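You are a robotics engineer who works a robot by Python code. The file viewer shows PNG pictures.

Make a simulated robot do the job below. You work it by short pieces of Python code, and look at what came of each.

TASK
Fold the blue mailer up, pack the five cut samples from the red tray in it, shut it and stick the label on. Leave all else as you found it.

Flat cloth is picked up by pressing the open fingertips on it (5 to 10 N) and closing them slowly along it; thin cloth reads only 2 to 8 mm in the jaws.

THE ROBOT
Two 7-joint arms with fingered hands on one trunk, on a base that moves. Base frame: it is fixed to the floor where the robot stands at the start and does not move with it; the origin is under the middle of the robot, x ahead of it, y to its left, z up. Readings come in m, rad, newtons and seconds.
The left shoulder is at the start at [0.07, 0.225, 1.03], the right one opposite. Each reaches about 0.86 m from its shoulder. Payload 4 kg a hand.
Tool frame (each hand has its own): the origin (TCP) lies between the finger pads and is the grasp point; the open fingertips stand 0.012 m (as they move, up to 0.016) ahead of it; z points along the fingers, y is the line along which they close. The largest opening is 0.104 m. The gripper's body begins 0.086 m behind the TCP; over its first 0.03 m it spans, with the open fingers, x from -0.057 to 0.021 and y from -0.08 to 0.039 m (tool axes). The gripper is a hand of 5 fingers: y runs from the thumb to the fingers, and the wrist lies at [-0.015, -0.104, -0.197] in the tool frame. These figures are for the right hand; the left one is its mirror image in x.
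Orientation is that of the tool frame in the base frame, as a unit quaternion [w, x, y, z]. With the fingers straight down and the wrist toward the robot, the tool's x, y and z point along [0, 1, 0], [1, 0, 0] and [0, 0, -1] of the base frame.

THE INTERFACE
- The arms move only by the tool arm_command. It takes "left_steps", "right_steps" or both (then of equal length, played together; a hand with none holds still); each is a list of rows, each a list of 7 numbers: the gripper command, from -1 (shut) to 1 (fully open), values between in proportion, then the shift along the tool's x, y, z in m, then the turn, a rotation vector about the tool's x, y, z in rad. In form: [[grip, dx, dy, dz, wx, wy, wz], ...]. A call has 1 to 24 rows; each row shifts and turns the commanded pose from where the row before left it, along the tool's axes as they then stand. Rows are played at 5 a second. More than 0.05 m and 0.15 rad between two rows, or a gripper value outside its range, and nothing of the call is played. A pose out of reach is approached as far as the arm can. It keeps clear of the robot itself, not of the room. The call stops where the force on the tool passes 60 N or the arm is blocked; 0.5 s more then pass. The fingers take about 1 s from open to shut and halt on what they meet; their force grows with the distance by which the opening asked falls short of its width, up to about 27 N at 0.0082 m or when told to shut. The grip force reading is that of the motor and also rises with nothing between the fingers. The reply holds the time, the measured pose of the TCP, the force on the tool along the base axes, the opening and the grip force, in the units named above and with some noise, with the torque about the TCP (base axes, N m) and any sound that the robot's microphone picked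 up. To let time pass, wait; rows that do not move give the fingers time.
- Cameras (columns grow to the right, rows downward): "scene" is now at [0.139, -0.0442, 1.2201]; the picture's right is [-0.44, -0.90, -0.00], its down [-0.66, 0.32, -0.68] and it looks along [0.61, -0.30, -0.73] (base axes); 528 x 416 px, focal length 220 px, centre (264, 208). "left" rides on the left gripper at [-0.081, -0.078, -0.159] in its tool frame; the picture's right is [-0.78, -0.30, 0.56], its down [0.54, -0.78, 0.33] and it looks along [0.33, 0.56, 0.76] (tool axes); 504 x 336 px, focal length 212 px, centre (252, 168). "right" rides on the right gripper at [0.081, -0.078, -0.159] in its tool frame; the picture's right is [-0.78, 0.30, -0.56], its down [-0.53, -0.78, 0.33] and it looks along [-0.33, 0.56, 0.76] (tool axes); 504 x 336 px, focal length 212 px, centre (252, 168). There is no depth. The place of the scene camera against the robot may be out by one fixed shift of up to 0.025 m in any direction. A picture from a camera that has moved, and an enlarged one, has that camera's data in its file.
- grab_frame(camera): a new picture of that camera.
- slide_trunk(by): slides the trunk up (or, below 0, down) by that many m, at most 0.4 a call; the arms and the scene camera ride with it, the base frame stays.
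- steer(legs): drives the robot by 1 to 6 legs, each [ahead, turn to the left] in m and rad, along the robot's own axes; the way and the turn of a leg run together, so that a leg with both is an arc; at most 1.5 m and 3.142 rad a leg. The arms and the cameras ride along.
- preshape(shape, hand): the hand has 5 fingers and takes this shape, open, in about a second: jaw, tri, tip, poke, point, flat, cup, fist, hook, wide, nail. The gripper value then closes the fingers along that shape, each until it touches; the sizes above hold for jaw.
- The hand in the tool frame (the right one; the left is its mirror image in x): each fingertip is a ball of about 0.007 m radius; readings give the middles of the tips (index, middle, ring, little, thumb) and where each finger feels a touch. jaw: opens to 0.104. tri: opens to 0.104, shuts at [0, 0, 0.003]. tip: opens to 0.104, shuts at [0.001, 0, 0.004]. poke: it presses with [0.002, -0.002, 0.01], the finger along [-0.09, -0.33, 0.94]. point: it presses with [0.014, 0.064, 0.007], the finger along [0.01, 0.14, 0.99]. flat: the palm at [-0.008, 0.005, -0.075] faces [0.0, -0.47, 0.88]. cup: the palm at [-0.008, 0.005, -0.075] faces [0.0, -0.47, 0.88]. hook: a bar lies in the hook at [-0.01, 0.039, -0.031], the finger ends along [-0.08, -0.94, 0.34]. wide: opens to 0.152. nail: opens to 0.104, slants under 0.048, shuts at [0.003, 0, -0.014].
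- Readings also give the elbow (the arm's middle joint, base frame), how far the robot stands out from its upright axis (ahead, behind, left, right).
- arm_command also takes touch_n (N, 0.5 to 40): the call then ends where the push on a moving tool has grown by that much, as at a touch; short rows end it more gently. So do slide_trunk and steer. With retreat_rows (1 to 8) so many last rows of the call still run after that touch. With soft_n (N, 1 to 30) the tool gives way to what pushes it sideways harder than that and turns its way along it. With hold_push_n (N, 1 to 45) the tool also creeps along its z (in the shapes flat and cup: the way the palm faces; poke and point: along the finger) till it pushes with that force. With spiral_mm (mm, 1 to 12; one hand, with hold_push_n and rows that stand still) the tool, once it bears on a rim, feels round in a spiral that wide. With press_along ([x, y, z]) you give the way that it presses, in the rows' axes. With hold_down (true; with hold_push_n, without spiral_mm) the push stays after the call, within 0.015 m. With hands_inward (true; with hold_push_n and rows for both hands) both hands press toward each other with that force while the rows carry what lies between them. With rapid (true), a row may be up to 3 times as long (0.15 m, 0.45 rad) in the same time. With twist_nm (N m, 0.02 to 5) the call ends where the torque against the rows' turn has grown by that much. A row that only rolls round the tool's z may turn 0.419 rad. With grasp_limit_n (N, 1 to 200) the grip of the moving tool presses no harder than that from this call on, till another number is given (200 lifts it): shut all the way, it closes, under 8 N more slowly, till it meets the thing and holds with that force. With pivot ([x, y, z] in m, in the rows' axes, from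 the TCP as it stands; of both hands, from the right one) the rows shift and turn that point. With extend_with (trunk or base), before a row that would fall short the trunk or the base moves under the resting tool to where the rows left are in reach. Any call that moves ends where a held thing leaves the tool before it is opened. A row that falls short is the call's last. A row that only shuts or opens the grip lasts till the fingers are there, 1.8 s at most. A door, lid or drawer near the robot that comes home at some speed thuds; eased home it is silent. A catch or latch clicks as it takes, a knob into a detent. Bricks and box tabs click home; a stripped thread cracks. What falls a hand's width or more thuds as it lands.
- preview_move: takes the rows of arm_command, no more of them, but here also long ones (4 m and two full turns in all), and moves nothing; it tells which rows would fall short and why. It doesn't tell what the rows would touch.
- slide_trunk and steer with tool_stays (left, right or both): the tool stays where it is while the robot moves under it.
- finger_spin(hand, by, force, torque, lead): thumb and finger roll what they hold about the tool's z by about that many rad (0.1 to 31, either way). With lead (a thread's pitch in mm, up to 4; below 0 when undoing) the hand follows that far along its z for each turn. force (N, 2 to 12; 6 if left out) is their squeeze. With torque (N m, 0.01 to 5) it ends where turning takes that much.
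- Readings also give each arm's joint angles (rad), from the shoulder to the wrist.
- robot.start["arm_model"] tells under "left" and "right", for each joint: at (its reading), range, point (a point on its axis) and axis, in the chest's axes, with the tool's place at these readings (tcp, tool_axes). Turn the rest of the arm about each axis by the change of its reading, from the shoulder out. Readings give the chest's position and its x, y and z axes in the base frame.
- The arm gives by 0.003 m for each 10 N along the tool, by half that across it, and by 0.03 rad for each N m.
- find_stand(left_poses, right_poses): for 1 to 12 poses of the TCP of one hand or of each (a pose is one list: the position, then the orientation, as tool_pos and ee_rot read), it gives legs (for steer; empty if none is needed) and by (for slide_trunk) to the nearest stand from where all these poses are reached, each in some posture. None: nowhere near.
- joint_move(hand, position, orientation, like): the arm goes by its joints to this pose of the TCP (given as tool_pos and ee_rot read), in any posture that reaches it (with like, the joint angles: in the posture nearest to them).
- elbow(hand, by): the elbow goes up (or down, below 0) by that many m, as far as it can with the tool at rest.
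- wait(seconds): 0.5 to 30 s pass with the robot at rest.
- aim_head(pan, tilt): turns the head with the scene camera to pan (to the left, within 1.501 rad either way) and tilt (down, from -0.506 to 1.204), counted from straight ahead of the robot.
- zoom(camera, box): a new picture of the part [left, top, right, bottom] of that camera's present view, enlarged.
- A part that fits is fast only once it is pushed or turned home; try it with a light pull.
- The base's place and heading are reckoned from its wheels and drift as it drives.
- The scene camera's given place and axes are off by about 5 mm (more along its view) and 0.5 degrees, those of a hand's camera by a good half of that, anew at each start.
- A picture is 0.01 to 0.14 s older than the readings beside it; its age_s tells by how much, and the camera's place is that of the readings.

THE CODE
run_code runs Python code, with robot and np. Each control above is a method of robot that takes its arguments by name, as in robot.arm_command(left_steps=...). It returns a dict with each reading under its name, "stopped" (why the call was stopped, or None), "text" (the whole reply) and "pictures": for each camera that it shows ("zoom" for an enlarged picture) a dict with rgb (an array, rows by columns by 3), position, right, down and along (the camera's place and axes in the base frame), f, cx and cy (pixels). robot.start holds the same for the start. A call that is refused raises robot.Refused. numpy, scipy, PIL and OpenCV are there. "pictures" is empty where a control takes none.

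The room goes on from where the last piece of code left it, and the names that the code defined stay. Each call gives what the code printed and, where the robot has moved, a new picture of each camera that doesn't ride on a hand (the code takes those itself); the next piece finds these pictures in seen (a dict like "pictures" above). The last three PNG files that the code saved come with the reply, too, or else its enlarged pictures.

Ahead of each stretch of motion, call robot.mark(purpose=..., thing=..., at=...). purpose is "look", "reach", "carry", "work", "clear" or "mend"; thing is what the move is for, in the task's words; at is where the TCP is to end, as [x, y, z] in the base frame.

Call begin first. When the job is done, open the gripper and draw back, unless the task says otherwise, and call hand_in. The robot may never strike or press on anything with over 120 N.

Request:
begin()

```text
The code runs in /workdir/runs/start0.
time_s: 0.0
left_tool_pos: [0.606, 0.0143, 1.0831]
left_ee_rot: [0.0, 0.707, 0.708, 0.0]
left_contact_force: [-0.2, -0.5, 1.0]
left_ft_torque: [0.03, -0.01, -0.02]
left_opening: 0.1036
left_finger_force: 0.1
left_shape: jaw
left_fingertips: [[-0.0064, 0.0585, 0.0034], [0.0105, 0.0589, 0.004], [0.0287, 0.0597, -0.0005], [0.0431, 0.0576, -0.0196], [-0.0001, -0.0591, 0.0021]]
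left_joint angles: [1.6, 0.016, -0.707, 1.281, 0.634, -2.011, 0.752]
left_elbow: [0.4003, 0.2192, 1.0566]
right_tool_pos: [0.3755, -0.4083, 1.0433]
right_ee_rot: [-0.001, 0.708, 0.707, -0.001]
right_contact_force: [0.3, -0.3, -0.2]
right_ft_torque: [0.03, 0.01, 0.02]
right_opening: 0.1035
right_finger_force: 0.0
right_shape: jaw
right_fingertips: [[0.0057, 0.0582, 0.0032], [-0.011, 0.059, 0.0042], [-0.0289, 0.0581, 0.0002], [-0.043, 0.0564, -0.0195], [-0.0002, -0.0595, 0.0024]]
right_joint angles: [0.661, 2.147, -0.243, 2.105, 2.0, -1.117, 0.358]
right_elbow: [-0.0234, -0.5041, 1.1803]
trunk travel left (down, up): [-0.525, 0.415]
robot x, y, heading: [-0.0015, 0.0002, -0.005]
stands out: [0.684, 0.27, 0.308, 0.581]
chest position: [0.0001, -0.0005, 1.0302]
chest axes: [[1.0, 0.0, -0.0001], [0.0, 1.0, 0.0002], [0.0001, -0.0002, 1.0]]
head pan, tilt: [-0.459, 0.822]
at 0 s; pictures: scene
```

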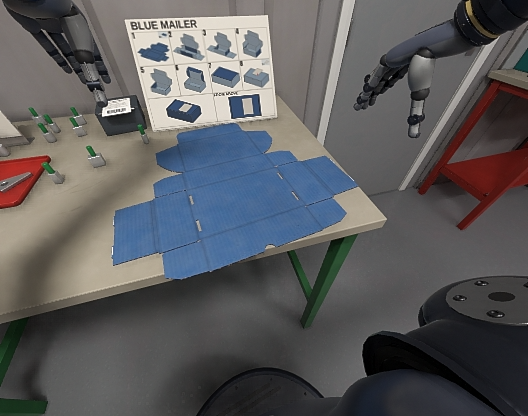

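```python
import numpy as np
from PIL import Image
print(robot.start.keys())
print({k:v for k,v in robot.start['pictures']['scene'].items() if k!='rgb'})
print(robot.start['arm_model'])
r=robot.zoom(camera='scene',box=[120,10,280,136])
Image.fromarray(r['pictures']['zoom']['rgb']).save('z1.png')
print(r['text'])
r=robot.zoom(camera='scene',box=[100,100,370,310])
Image.fromarray(r['pictures']['zoom']['rgb']).save('z2.png')
r=robot.zoom(camera='scene',box=[0,80,170,215])
Image.fromarray(r['pictures']['zoom']['rgb']).save('z3.png')
```

```text
dict_keys(['stopped', 'text', 'time_s', 'left_tool_pos', 'left_ee_rot', 'left_contact_force', 'left_ft_torque', 'left_opening', 'left_finger_force', 'left_shape', 'left_fingertips', 'left_joint angles', 'left_elbow', 'right_tool_pos', 'right_ee_rot', 'right_contact_force', 'right_ft_torque', 'right_opening', 'right_finger_force', 'right_shape', 'right_fingertips', 'right_joint angles', 'right_elbow', 'trunk travel left (down, up)', 'robot x, y, heading', 'stands out', 'chest position', 'chest axes', 'head pan, tilt', 'pictures', 'arm_model'])
{'position': array([ 0.139 , -0.0442,  1.2201]), 'right': array([-4.435e-01, -8.963e-01, -1.000e-04]), 'down': array([-0.6564,  0.3249, -0.6808]), 'along': array([ 0.6102, -0.3019, -0.7324]), 'f': 219.9, 'cx': 264.0, 'cy': 208.0, 'age_s': 0.13}
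{'left': {'at': [1.60012, 0.01484, -0.70668, 1.28142, 0.6339, -2.0101, 0.75206], 'range': [[-1.15192, 2.96706], [-0.40143, 2.56563], [-2.56563, 2.56563], [0.03491, 2.51327], [-2.86234, 2.86234], [-2.00713, 2.00713], [-3.00197, 3.00197]], 'point': [[0.0699, 0.1552, 0.0], [0.0699, 0.2252, 0.0], [0.1688, 0.2267, 0.003], [0.3994, 0.2171, 0.025], [0.4457, 0.1598, 0.0943], [0.5033, 0.0296, 0.2498], [0.5363, 0.0296, 0.2058]], 'axis': [[0.0, -1.0, 0.0002], [-0.0294, 0.0002, 0.9996], [-0.9995, -0.0149, -0.0294], [0.0304, -0.7605, -0.6486], [-0.273, 0.6179, -0.7374], [-0.545, -0.7309, -0.4107], [-0.6014, -0.0005, 0.7989]], 'slides': [False, False, False, False, False, False, False], 'tcp': [0.6076, 0.0146, 0.0525], 'tool_axes': [[-0.001, 1.0, -0.0001], [1.0, 0.001, -0.0005], [-0.0005, -0.0001, -1.0]]}, 'right': {'at': [0.66148, 2.14658, -0.24278, 2.10452, 1.9998, -1.11788, 0.35709], 'range': [[-1.15192, 2.96706], [-0.40143, 2.56563], [-2.56563, 2.56563], [0.03491, 2.51327], [-2.86234, 2.86234], [-2.00713, 2.00713], [-3.00197, 3.00197]], 'point': [[0.0699, -0.1548, 0.0001], [0.0699, -0.2248, 0.0001], [0.0367, -0.3078, 0.0427], [-0.0228, -0.5042, 0.1507], [0.0734, -0.4888, 0.1782], [0.2708, -0.4226, 0.2115], [0.3039, -0.4226, 0.1675]], 'axis': [[0.0, -1.0, 0.0002], [-0.789, -0.0001, -0.6143], [-0.3345, -0.8387, 0.4298], [-0.3105, 0.5287, 0.79], [0.9362, 0.3141, 0.1578], [0.2789, -0.937, 0.2102], [0.602, 0.0, -0.7985]], 'slides': [False, False, False, False, False, False, False], 'tcp': [0.3753, -0.4076, 0.0142], 'tool_axes': [[0.0003, 1.0, 0.0002], [1.0, -0.0003, 0.0002], [0.0002, 0.0002, -1.0]]}}
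3.30 times; it has an f, cx and cy of its own
at 0 s; pictures: z1.png, z2.png, z3.png
```

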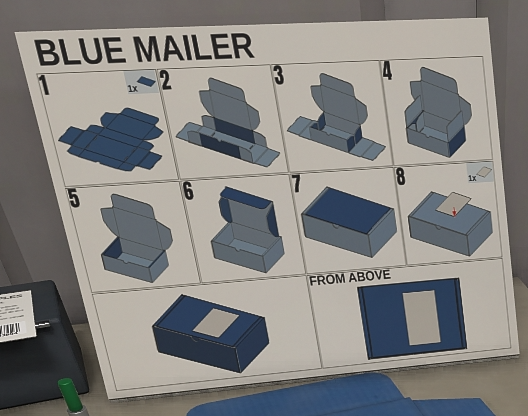

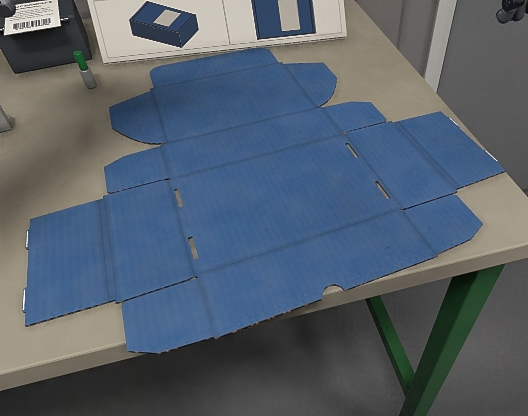

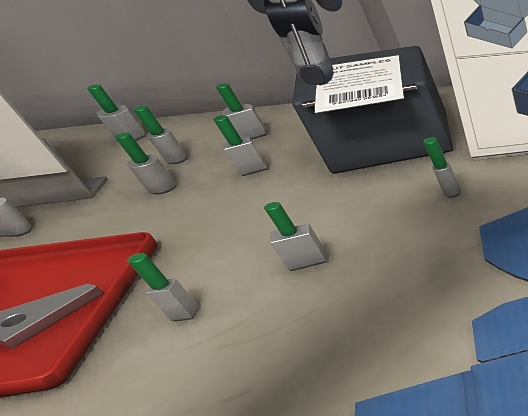

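```python
def zs(box,name,cam='scene',up=2):
    r=robot.zoom(camera=cam,box=box)
    p=r['pictures']['zoom']
    im=Image.fromarray(p['rgb'])
    if up!=1: im=im.resize((im.width*up,im.height*up),Image.LANCZOS)
    im.save(name)
    return p
p=zs([128,26,208,96],'z1.png')
p=zs([196,22,276,92],'z2.png')
p=zs([150,80,280,135],'z3.png')
```

```text
at 0 s; pictures: z1.png, z2.png, z3.png
```

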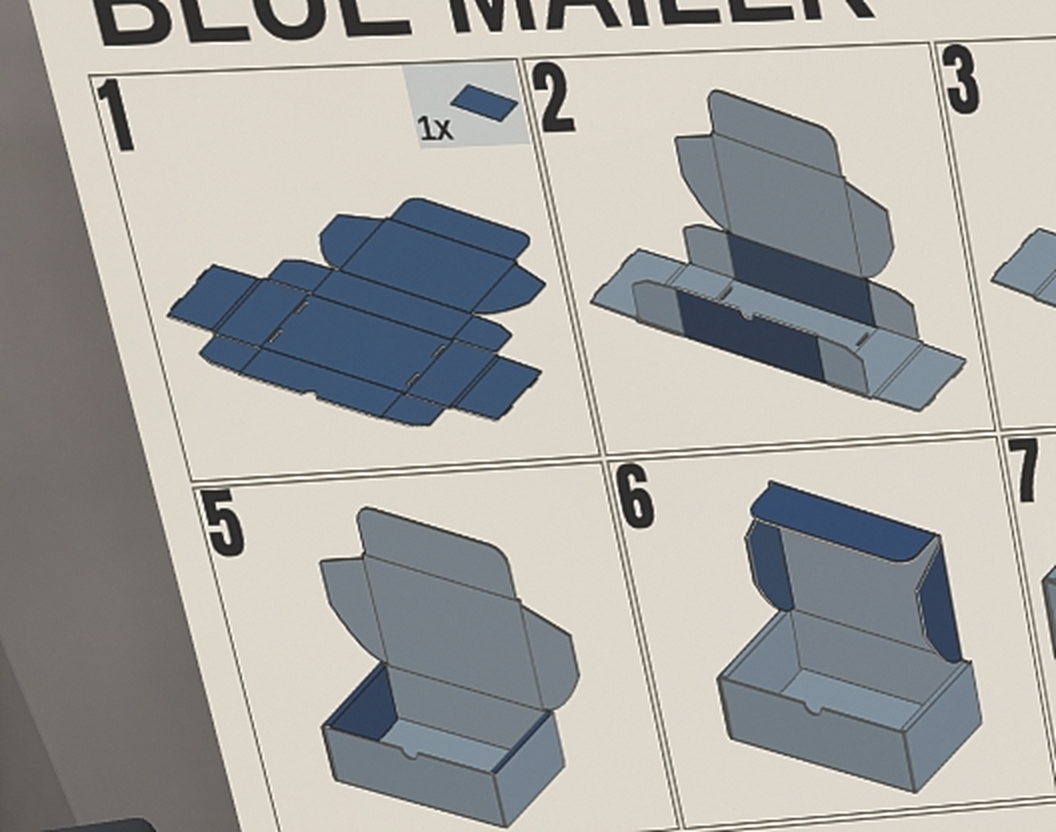

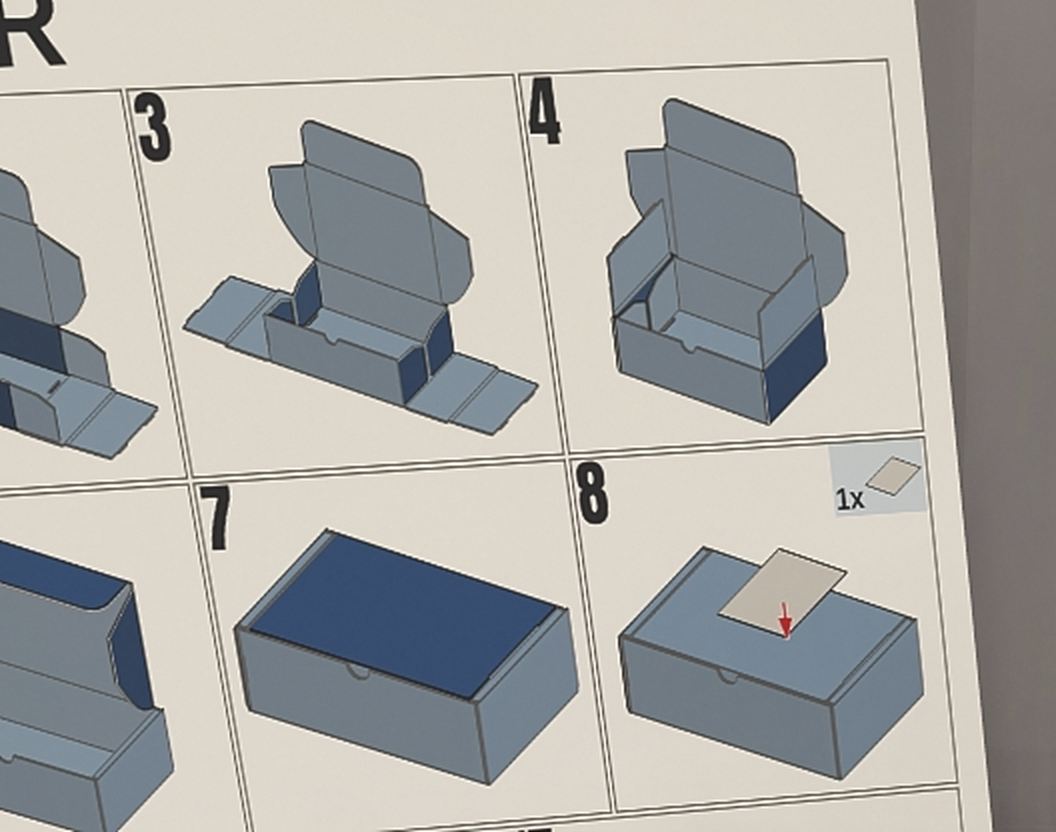

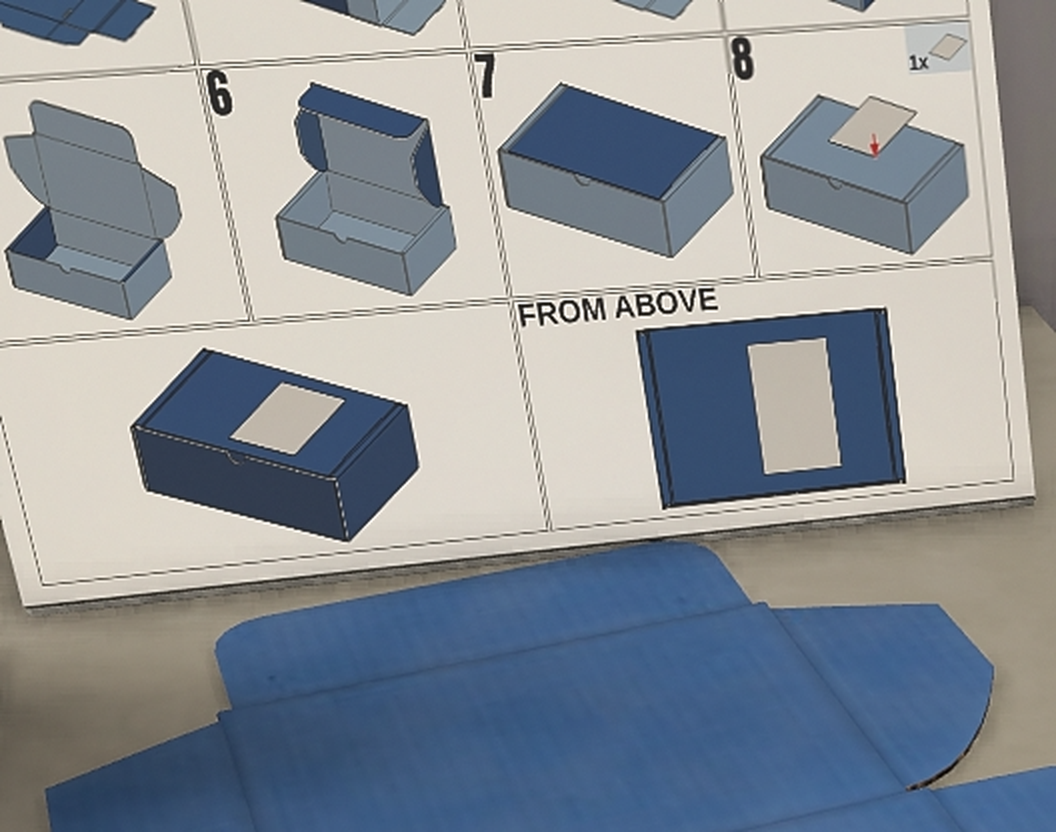

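```python
P0=robot.grab_frame(camera='scene')['pictures']['scene']
Z0=robot.zoom(camera='scene',box=[100,100,370,310])['pictures']['zoom']
PL=robot.grab_frame(camera='left')['pictures']['left']
PR=robot.grab_frame(camera='right')['pictures']['right']
def sv(p,name,up=2):
    im=Image.fromarray(p['rgb'])
    if up!=1: im=im.resize((im.width*up,im.height*up),Image.LANCZOS)
    im.save(name)
sv(PL,'l.png');sv(PR,'r.png')
for p in (PL,PR,Z0): print({k:v for k,v in p.items() if k!='rgb'})
```

```text
{'position': array([ 0.5303, -0.0668,  1.2416]), 'right': array([-0.2947, -0.7764, -0.5571]), 'down': array([-0.7784,  0.5333, -0.3313]), 'along': array([ 0.5543,  0.336 , -0.7615]), 'f': 212.1, 'cx': 252.0, 'cy': 168.0, 'age_s': 0.132}
{'position': array([ 0.2955, -0.3276,  1.2034]), 'right': array([ 0.2964, -0.7763,  0.5562]), 'down': array([-0.7766, -0.5349, -0.3328]), 'along': array([ 0.5558, -0.3334, -0.7615]), 'f': 212.1, 'cx': 252.0, 'cy': 168.0, 'age_s': 0.132}
{'position': array([ 0.139 , -0.0442,  1.2201]), 'right': array([-4.435e-01, -8.963e-01, -1.000e-04]), 'down': array([-0.6564,  0.3249, -0.6808]), 'along': array([ 0.6102, -0.3019, -0.7324]), 'f': 430.0, 'cx': 320.7, 'cy': 213.9, 'age_s': 0.13}
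at 0 s; pictures: l.png, r.png
```

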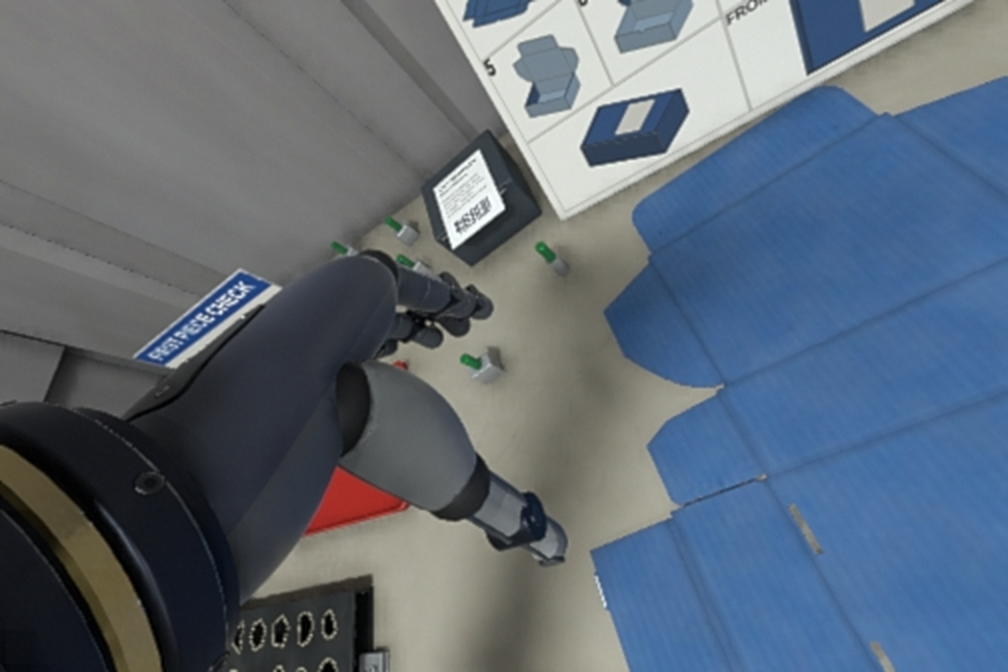

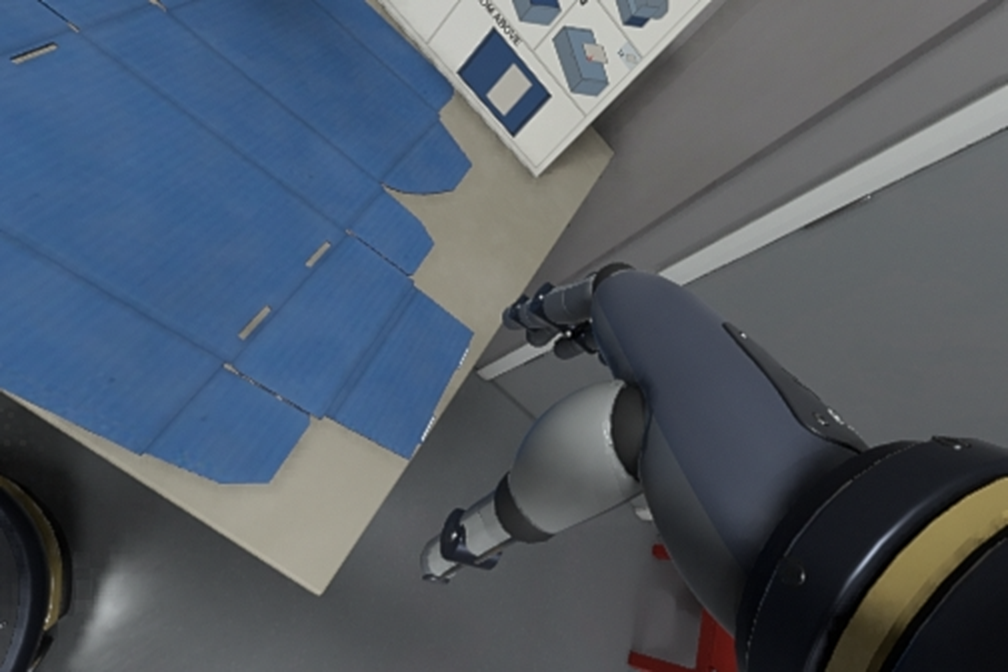

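```python
def ray(p,u,v):
    d=p['along']+p['right']*(u-p['cx'])/p['f']+p['down']*(v-p['cy'])/p['f']
    return np.array(p['position']),d/np.linalg.norm(d)
def tri(*obs):
    A=np.zeros((3,3));b=np.zeros(3)
    for p,u,v in obs:
        o,d=ray(p,u,v);M=np.eye(3)-np.outer(d,d);A+=M;b+=M@o
    x=np.linalg.solve(A,b)
    e=[np.linalg.norm(np.cross(x-ray(p,u,v)[0],ray(p,u,v)[1])) for p,u,v in obs]
    return x.round(4),np.round(e,4)
def onz(p,u,v,z):
    o,d=ray(p,u,v);return o+d*(z-o[2])/d[2]
def proj(p,x):
    d=np.array(x)-p['position'];a=d@p['along']
    return np.array([p['cx']+p['f']*(d@p['right'])/a,p['cy']+p['f']*(d@p['down'])/a])
print(tri((Z0,403,208),(PR,112.5,182.5)))
print(tri((Z0,345,132),(PR,174,116)))
print(tri((Z0,170,179),(PL,382.5,239)))
print(tri((Z0,178.5,198),(PL,402.5,265),(PR,17,26.5)))
print(tri((Z0,351.5,150),(PR,159,127)))
print(tri((Z0,382,189.5),(PR,127.5,161)))
print(tri((Z0,194,248),(PL,441,329)))
print(tri((Z0,162,143),(PL,361,193),(PR,80,2)))
ZA=zs([105,160,245,290],'z1.png')
ZB=zs([235,130,375,260],'z2.png')
ZC=zs([145,105,295,200],'z3.png')
```

```text
(array([ 0.3935, -0.2818,  0.8643]), array([0.0081, 0.0081]))
(array([ 0.5513, -0.2916,  0.8608]), array([0.008, 0.008]))
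(array([ 0.565 , -0.0535,  0.8677]), array([0.002, 0.002]))
(array([ 0.5269, -0.057 ,  0.8586]), array([0.0086, 0.0013, 0.0082]))
(array([ 0.5159, -0.2828,  0.858 ]), array([0.0085, 0.0085]))
(array([ 0.4331, -0.2787,  0.8601]), array([0.0082, 0.0082]))
(array([ 0.4547, -0.0521,  0.8596]), array([0.0023, 0.0023]))
(array([ 0.639 , -0.0635,  0.8599]), array([0.0088, 0.0034, 0.0078]))
at 0 s; pictures: z1.png, z2.png, z3.png
```

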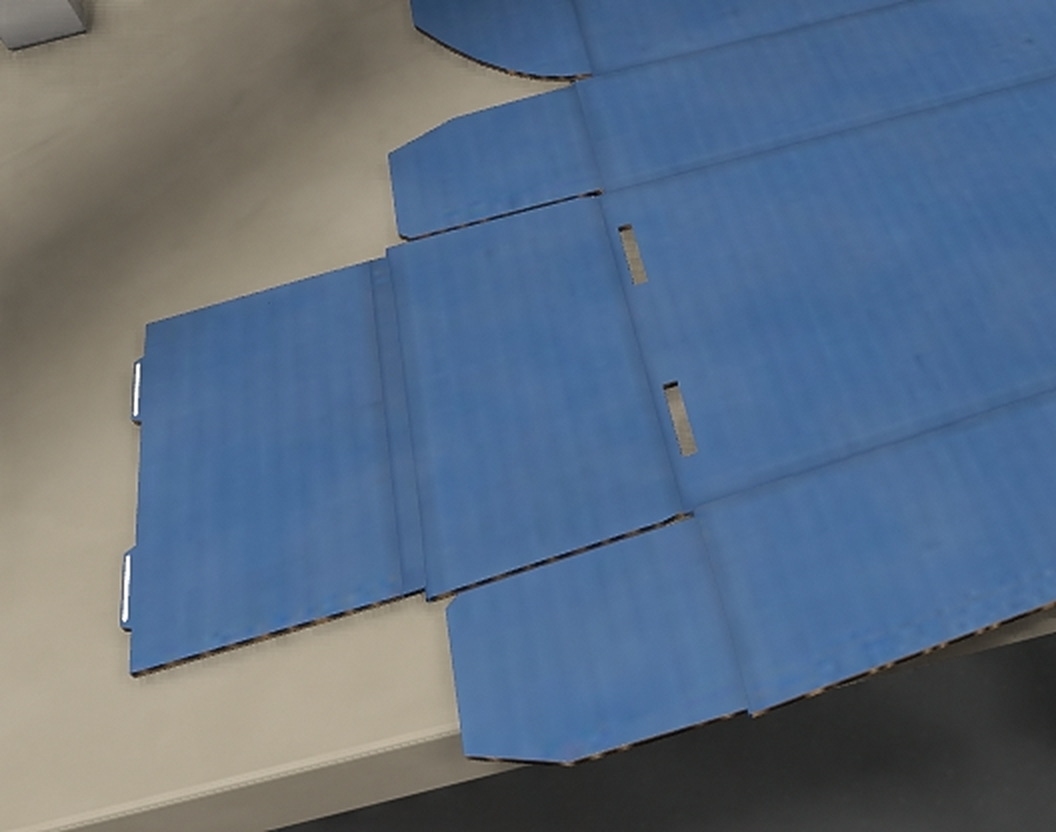

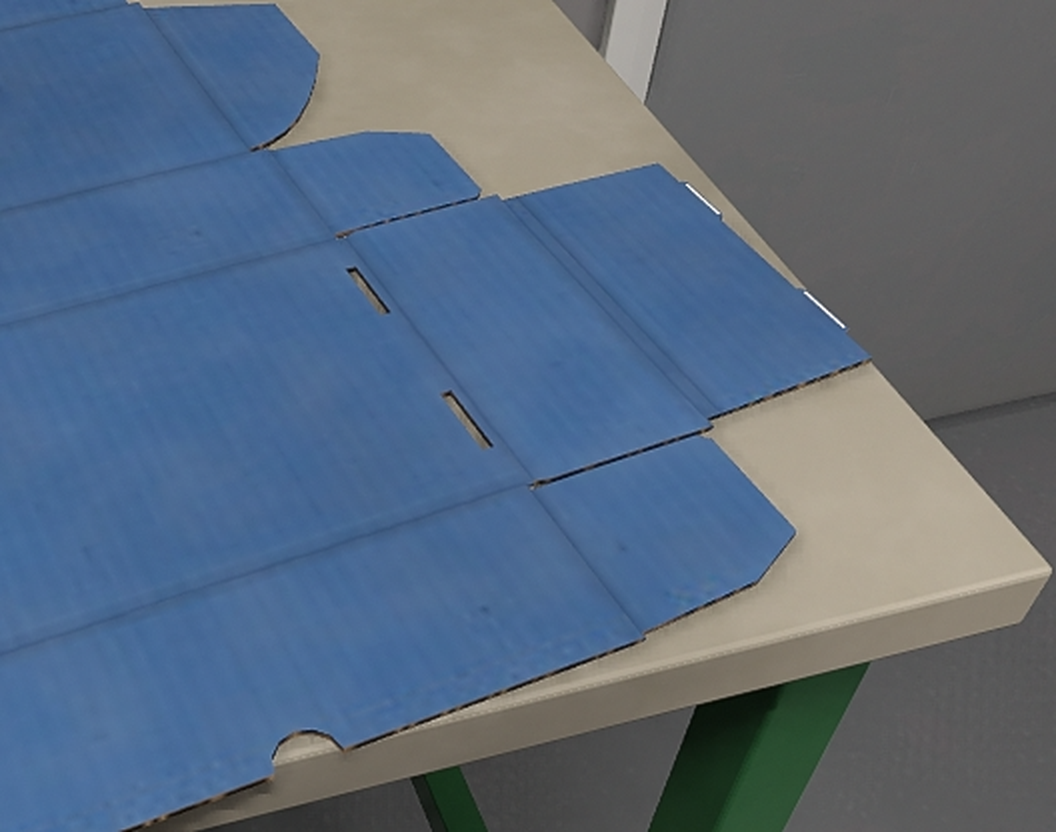

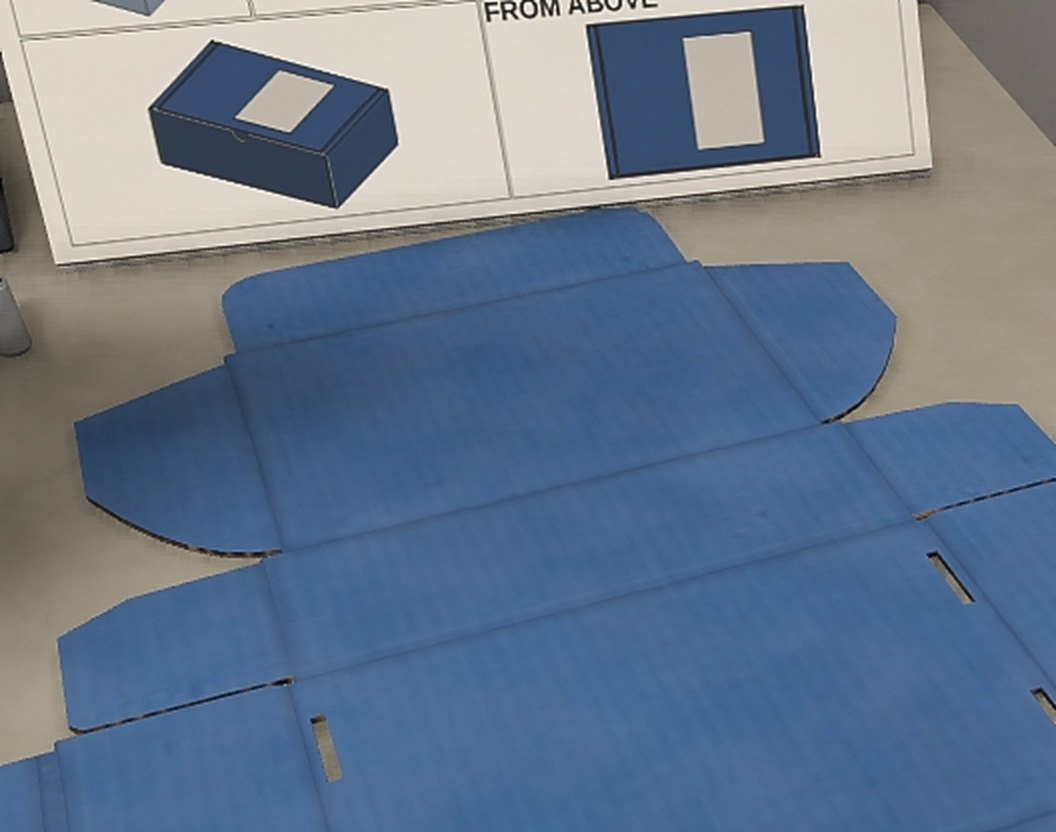

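```python
LA=zs([290,150,504,336],'z1.png',cam='left')
RA=zs([0,0,250,167],'z2.png',cam='right')
RB=zs([50,140,290,310],'z3.png',cam='right')
for p in (ZA,ZB,ZC,LA,RA,RB): print(p['rgb'].shape,p['f'],p['cx'],p['cy'])
```

```text
(416, 528, 3) 703.6 548.8 153.6
(416, 528, 3) 703.6 132.8 249.6
(416, 528, 3) 773.9 418.9 403.4
(336, 504, 3) 383.1 48.8 32.5
(336, 504, 3) 426.7 507.0 338.0
(336, 504, 3) 419.2 414.1 55.3
at 0 s; pictures: z1.png, z2.png, z3.png
```

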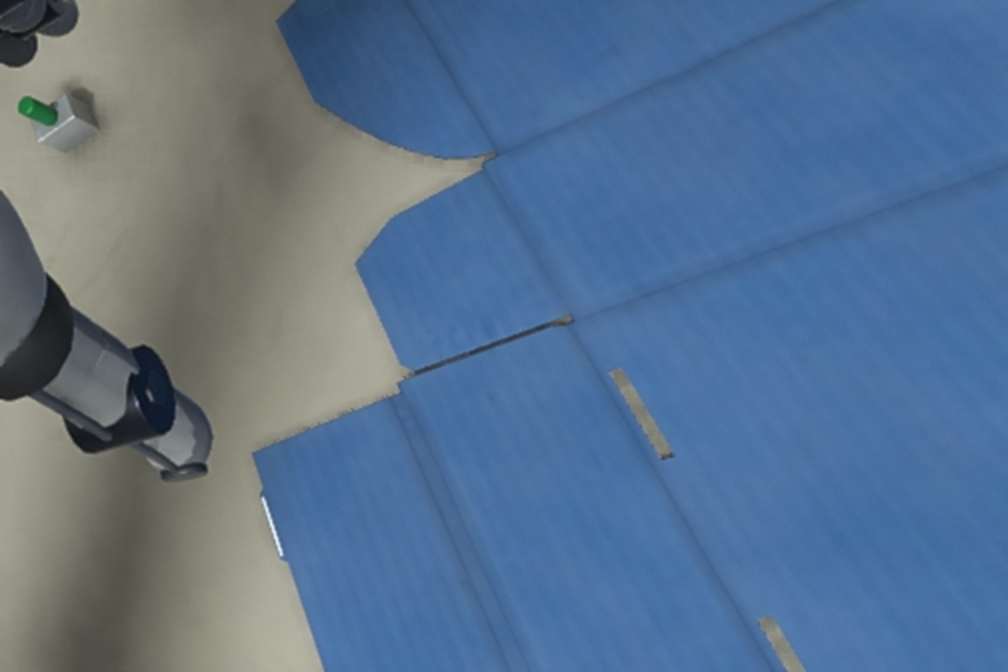

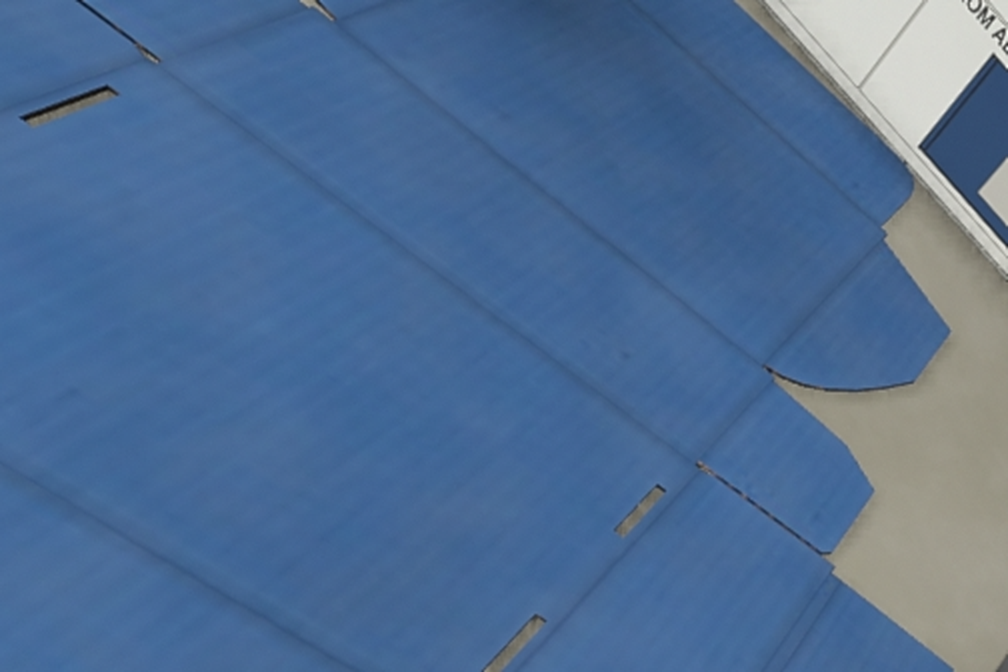

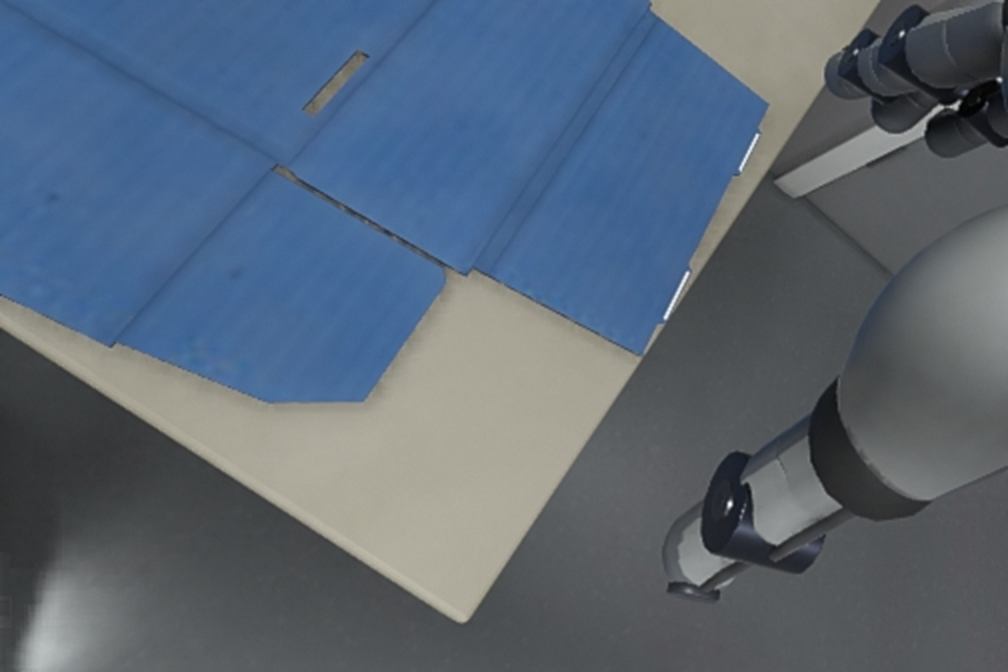

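```python
from scipy.optimize import least_squares
from scipy.spatial.transform import Rotation as Rot
obs={
'slotBL':[(ZA,633,255),(ZC,326,748),(LA,642,413),(RA,69,106)],
'slotBR':[(ZB,367,290),(ZC,950,577),(RA,640,510)],
'slotFR':[(ZB,467,419),(RB,335,84)],
'baseBL':[(ZA,601,192),(ZC,292,680),(LA,573,319),(RA,159,61)],
'baseBR':[(ZB,338,236),(ZC,915,517),(RA,697,464)],
'baseFR':[(ZB,530,485),(RB,275,167)],
'hingeL':[(ZA,591,74),(ZC,281,550),(LA,495,155),(RA,335,18)],
'hingeR':[(ZB,252,149),(ZC,822,421),(RA,765,367)],
'inLB':[(ZA,147,324),(LA,252,453)],
'inRB':[(ZB,658,164),(RB,769,104)],
'inRF':[(ZB,871,359),(RB,641,354)],
'outRF':[(ZB,713,426),(RB,467,275)],
'outRB':[(ZB,497,196),(RA,834,568)],
'outLB':[(ZA,386,249),(LA,398,383)],
'fwR':[(ZB,645,637),(RB,112,346)],
'lidR':[(ZC,699,261),(RA,886,234),(PL,893,117)],
'lidL':[(ZC,224,356),(PL,650,255)],
'flapR1':[(ZC,848,262),(RA,950,331)],
'flapR2':[(ZC,896,318),(RA,914,381)],
'flapL1':[(ZC,75,423),(LA,277,20)],
'flapL2':[(ZC,87,496),(LA,316,101)],
'earBL':[(ZA,389,155),(LA,356,264)],
'earBR':[(ZB,431,134),(RA,874,490)],
'earFR':[(ZB,796,531),(RB,364,401)],
'tab':[(ZB,1050,568),(RB,464,622)],
}
def camid(p):
    return 0 if abs(p['position'][0]-0.139)<1e-3 else (1 if p['position'][0]>0.5 else 2)
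def adj(p,dt,dr):
    q=dict(p);R=Rot.from_rotvec(dr).as_matrix()
    q['position']=p['position']+dt
    for k in('right','down','along'):q[k]=R@p[k]
    return q
names=list(obs)
X0=np.array([tri(*[(p,u/2,v/2) for p,u,v in obs[n]])[0] for n in names])
flat=['slotBL','slotBR','slotFR','baseBL','baseBR','baseFR']
def res(x):
    c=x[:18].reshape(3,6);X=x[19:].reshape(-1,3);r=[]
    for n,Xi in zip(names,X):
        for p,u,v in obs[n]:
            i=camid(p);r+=list((proj(adj(p,c[i,:3],c[i,3:]),Xi)-[u/2,v/2])/0.8)
        r.append((Xi[2]-x[18])/(0.0005 if n in flat else 0.004))
    r+=list(c[0,:3]/0.015)+list(c[0,3:]/0.006)
    for i in(1,2): r+=list(c[i,:3]/0.002)+list(c[i,3:]/0.004)
    return np.array(r)
s=least_squares(res,np.r_[np.zeros(18),0.86,X0.ravel()])
print(s.cost,len(s.fun));C=s.x[:18].reshape(3,6);print(C.round(4),s.x[18])
PT={n:X for n,X in zip(names,s.x[19:].reshape(-1,3))}
for n in names:print(n,PT[n].round(4))
zt=s.x[18]
for n,(p,u,v) in {'baseFL':(ZA,693,513),'slotFL':(ZA,680,418),'inLF':(ZA,131,672),'outLF':(ZA,427,598),'fwL':(ZA,750,713),'earFL':(ZA,465,757),'earFL2':(ZA,570,763),'tableEdge':(ZA,0,826),'te2':(ZA,455,730),'tuckL':(ZC,255,275),'tuckR':(ZC,600,209),'cardL':(ZC,57,265),'cardR':(ZC,931,170),'spL':(ZA,372,261),'spR':(ZB,513,199)}.items():
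    PT[n]=onz(adj(p,C[0,:3],C[0,3:]),u/2,v/2,zt);print(n,PT[n].round(4))
```

```text
12.787920222353003 163
[[-0.0129 -0.0037 -0.0085 -0.0008 -0.0039 -0.0023]
 [-0.001   0.0008 -0.     -0.0015  0.0007  0.0018]
 [ 0.0012 -0.0007  0.0002  0.0038 -0.0012 -0.0029]] 0.8525340401653043
slotBL [ 0.526  -0.0582  0.8526]
slotBR [ 0.513  -0.2862  0.8526]
slotFR [ 0.4299 -0.2817  0.8527]
baseBL [ 0.5654 -0.0562  0.8523]
baseBR [ 0.551  -0.2927  0.8525]
baseFR [ 0.3915 -0.2836  0.8527]
hingeL [ 0.6399 -0.0685  0.8523]
hingeR [ 0.6268 -0.2896  0.852 ]
inLB [0.5662 0.1003 0.8534]
inRB [ 0.535  -0.4486  0.8515]
inRF [ 0.391  -0.4405  0.8512]
outRF [ 0.3879 -0.3616  0.8518]
outRB [ 0.5465 -0.3705  0.8512]
outLB [0.5691 0.0214 0.8525]
fwR [ 0.3196 -0.2796  0.8519]
lidR [ 0.7729 -0.2964  0.8534]
lidL [ 0.7928 -0.0782  0.8508]
flapR1 [ 0.7419 -0.3592  0.8529]
flapR2 [ 0.6879 -0.3565  0.8516]
flapL1 [ 0.7663 -0.0114  0.8512]
flapL2 [ 0.7094 -0.0084  0.8519]
earBL [0.6239 0.0134 0.8522]
earBR [ 0.6003 -0.3683  0.8531]
earFR [ 0.3334 -0.3535  0.8522]
tab [ 0.2834 -0.4212  0.8496]
baseFL [ 0.4054 -0.0474  0.8525]
slotFL [ 0.4439 -0.0537  0.8525]
inLF [0.423  0.1088 0.8525]
outLF [0.4107 0.0305 0.8525]
fwL [ 0.3331 -0.0436  0.8525]
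earFL [0.355  0.0289 0.8525]
earFL2 [0.3406 0.0039 0.8525]
tableEdge [0.3894 0.1404 0.8525]
te2 [0.3642 0.03   0.8525]
tuckL [ 0.8556 -0.1051  0.8525]
tuckR [ 0.8458 -0.2733  0.8525]
cardL [ 0.9072 -0.0232  0.8525]
cardR [ 0.8099 -0.4417  0.8525]
spL [0.5649 0.0268 0.8525]
spR [ 0.5401 -0.3742  0.8525]
at 0 s; pictures: none, as the robot has not moved
```

```python
robot.mark(purpose='look',thing='red tray and label',at=[0.6,0.3,0.85])
r=robot.aim_head(pan=0.3,tilt=0.7)
print(r['text'])
P1=robot.grab_frame(camera='scene')['pictures']['scene']
sv(P1,'s.png')
print({k:v for k,v in P1.items() if k!='rgb'})
```

```text
time_s: 1.5
left_tool_pos: [0.606, 0.0143, 1.0831]
left_ee_rot: [0.0, 0.707, 0.708, 0.0]
left_contact_force: [0.1, 0.0, 0.1]
left_ft_torque: [0.0, 0.01, 0.0]
left_opening: 0.1036
left_finger_force: 0.0
left_shape: jaw
left_fingertips: [[-0.0064, 0.0585, 0.0034], [0.0105, 0.0589, 0.004], [0.0287, 0.0597, -0.0005], [0.0431, 0.0576, -0.0196], [-0.0001, -0.0591, 0.0021]]
left_joint angles: [1.6, 0.016, -0.707, 1.281, 0.634, -2.011, 0.752]
left_elbow: [0.4003, 0.2192, 1.0566]
right_tool_pos: [0.3755, -0.4083, 1.0433]
right_ee_rot: [-0.001, 0.708, 0.707, -0.001]
right_contact_force: [-0.3, 0.2, 0.5]
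right_ft_torque: [0.01, -0.02, -0.03]
right_opening: 0.1035
right_finger_force: 0.0
right_shape: jaw
right_fingertips: [[0.0057, 0.0582, 0.0032], [-0.011, 0.059, 0.0042], [-0.0289, 0.0581, 0.0002], [-0.043, 0.0564, -0.0195], [-0.0002, -0.0595, 0.0024]]
right_joint angles: [0.661, 2.147, -0.243, 2.105, 2.0, -1.117, 0.358]
right_elbow: [-0.0234, -0.5041, 1.1803]
trunk travel left (down, up): [-0.525, 0.415]
robot x, y, heading: [-0.0015, 0.0002, -0.005]
stands out: [0.684, 0.27, 0.308, 0.581]
chest position: [0.0, -0.0005, 1.0302]
chest axes: [[1.0, 0.0, -0.0001], [0.0, 1.0, 0.0002], [0.0001, -0.0002, 1.0]]
head pan, tilt: [0.298, 0.7]
{'position': array([0.1522, 0.0311, 1.2326]), 'right': array([ 2.942e-01, -9.557e-01, -2.000e-04]), 'down': array([-0.616 , -0.1895, -0.7646]), 'along': array([ 0.7307,  0.2251, -0.6445]), 'f': 219.9, 'cx': 264.0, 'cy': 208.0, 'age_s': 0.14}
at 2 s; pictures: scene, s.png
```

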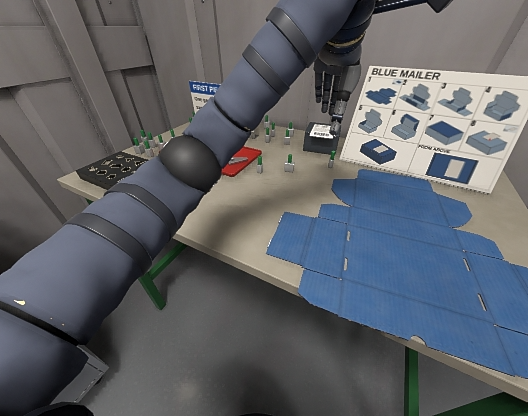

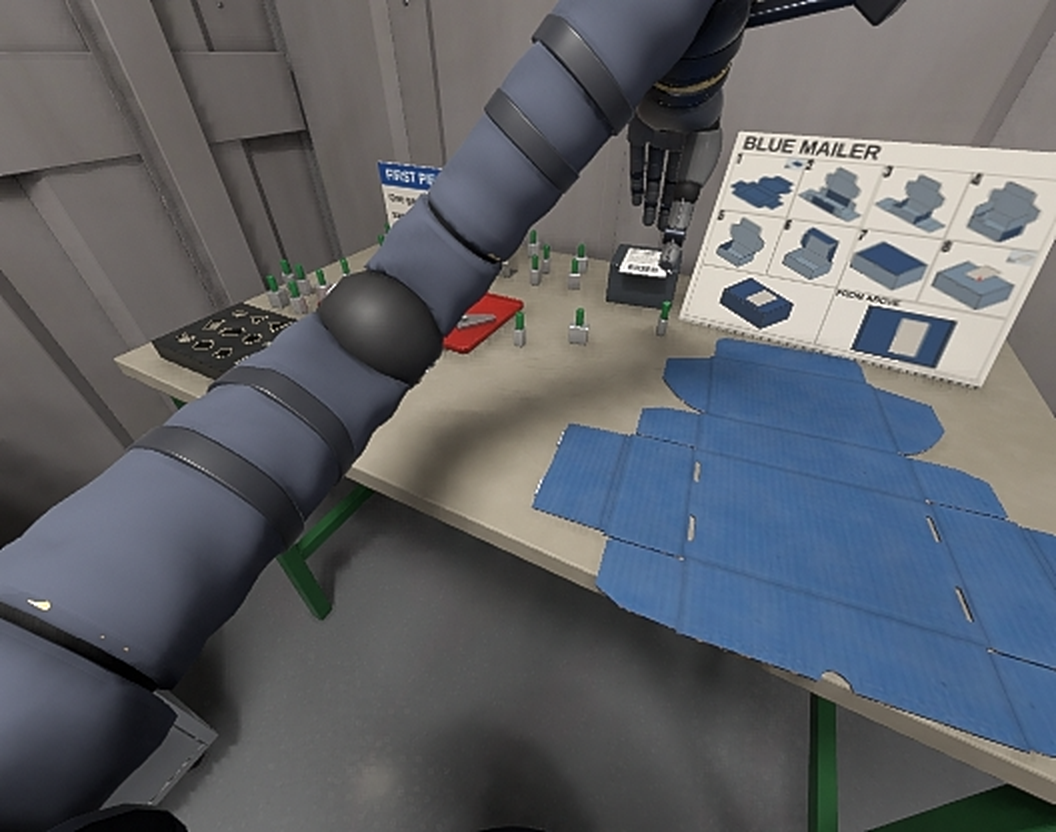

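```python
Za=zs([280,0,460,150],'z1.png')
Zb=zs([296,112,352,158],'z2.png')
Zc=zs([200,105,340,190],'z3.png')
```

```text
at 2 s; pictures: z1.png, z2.png, z3.png
```

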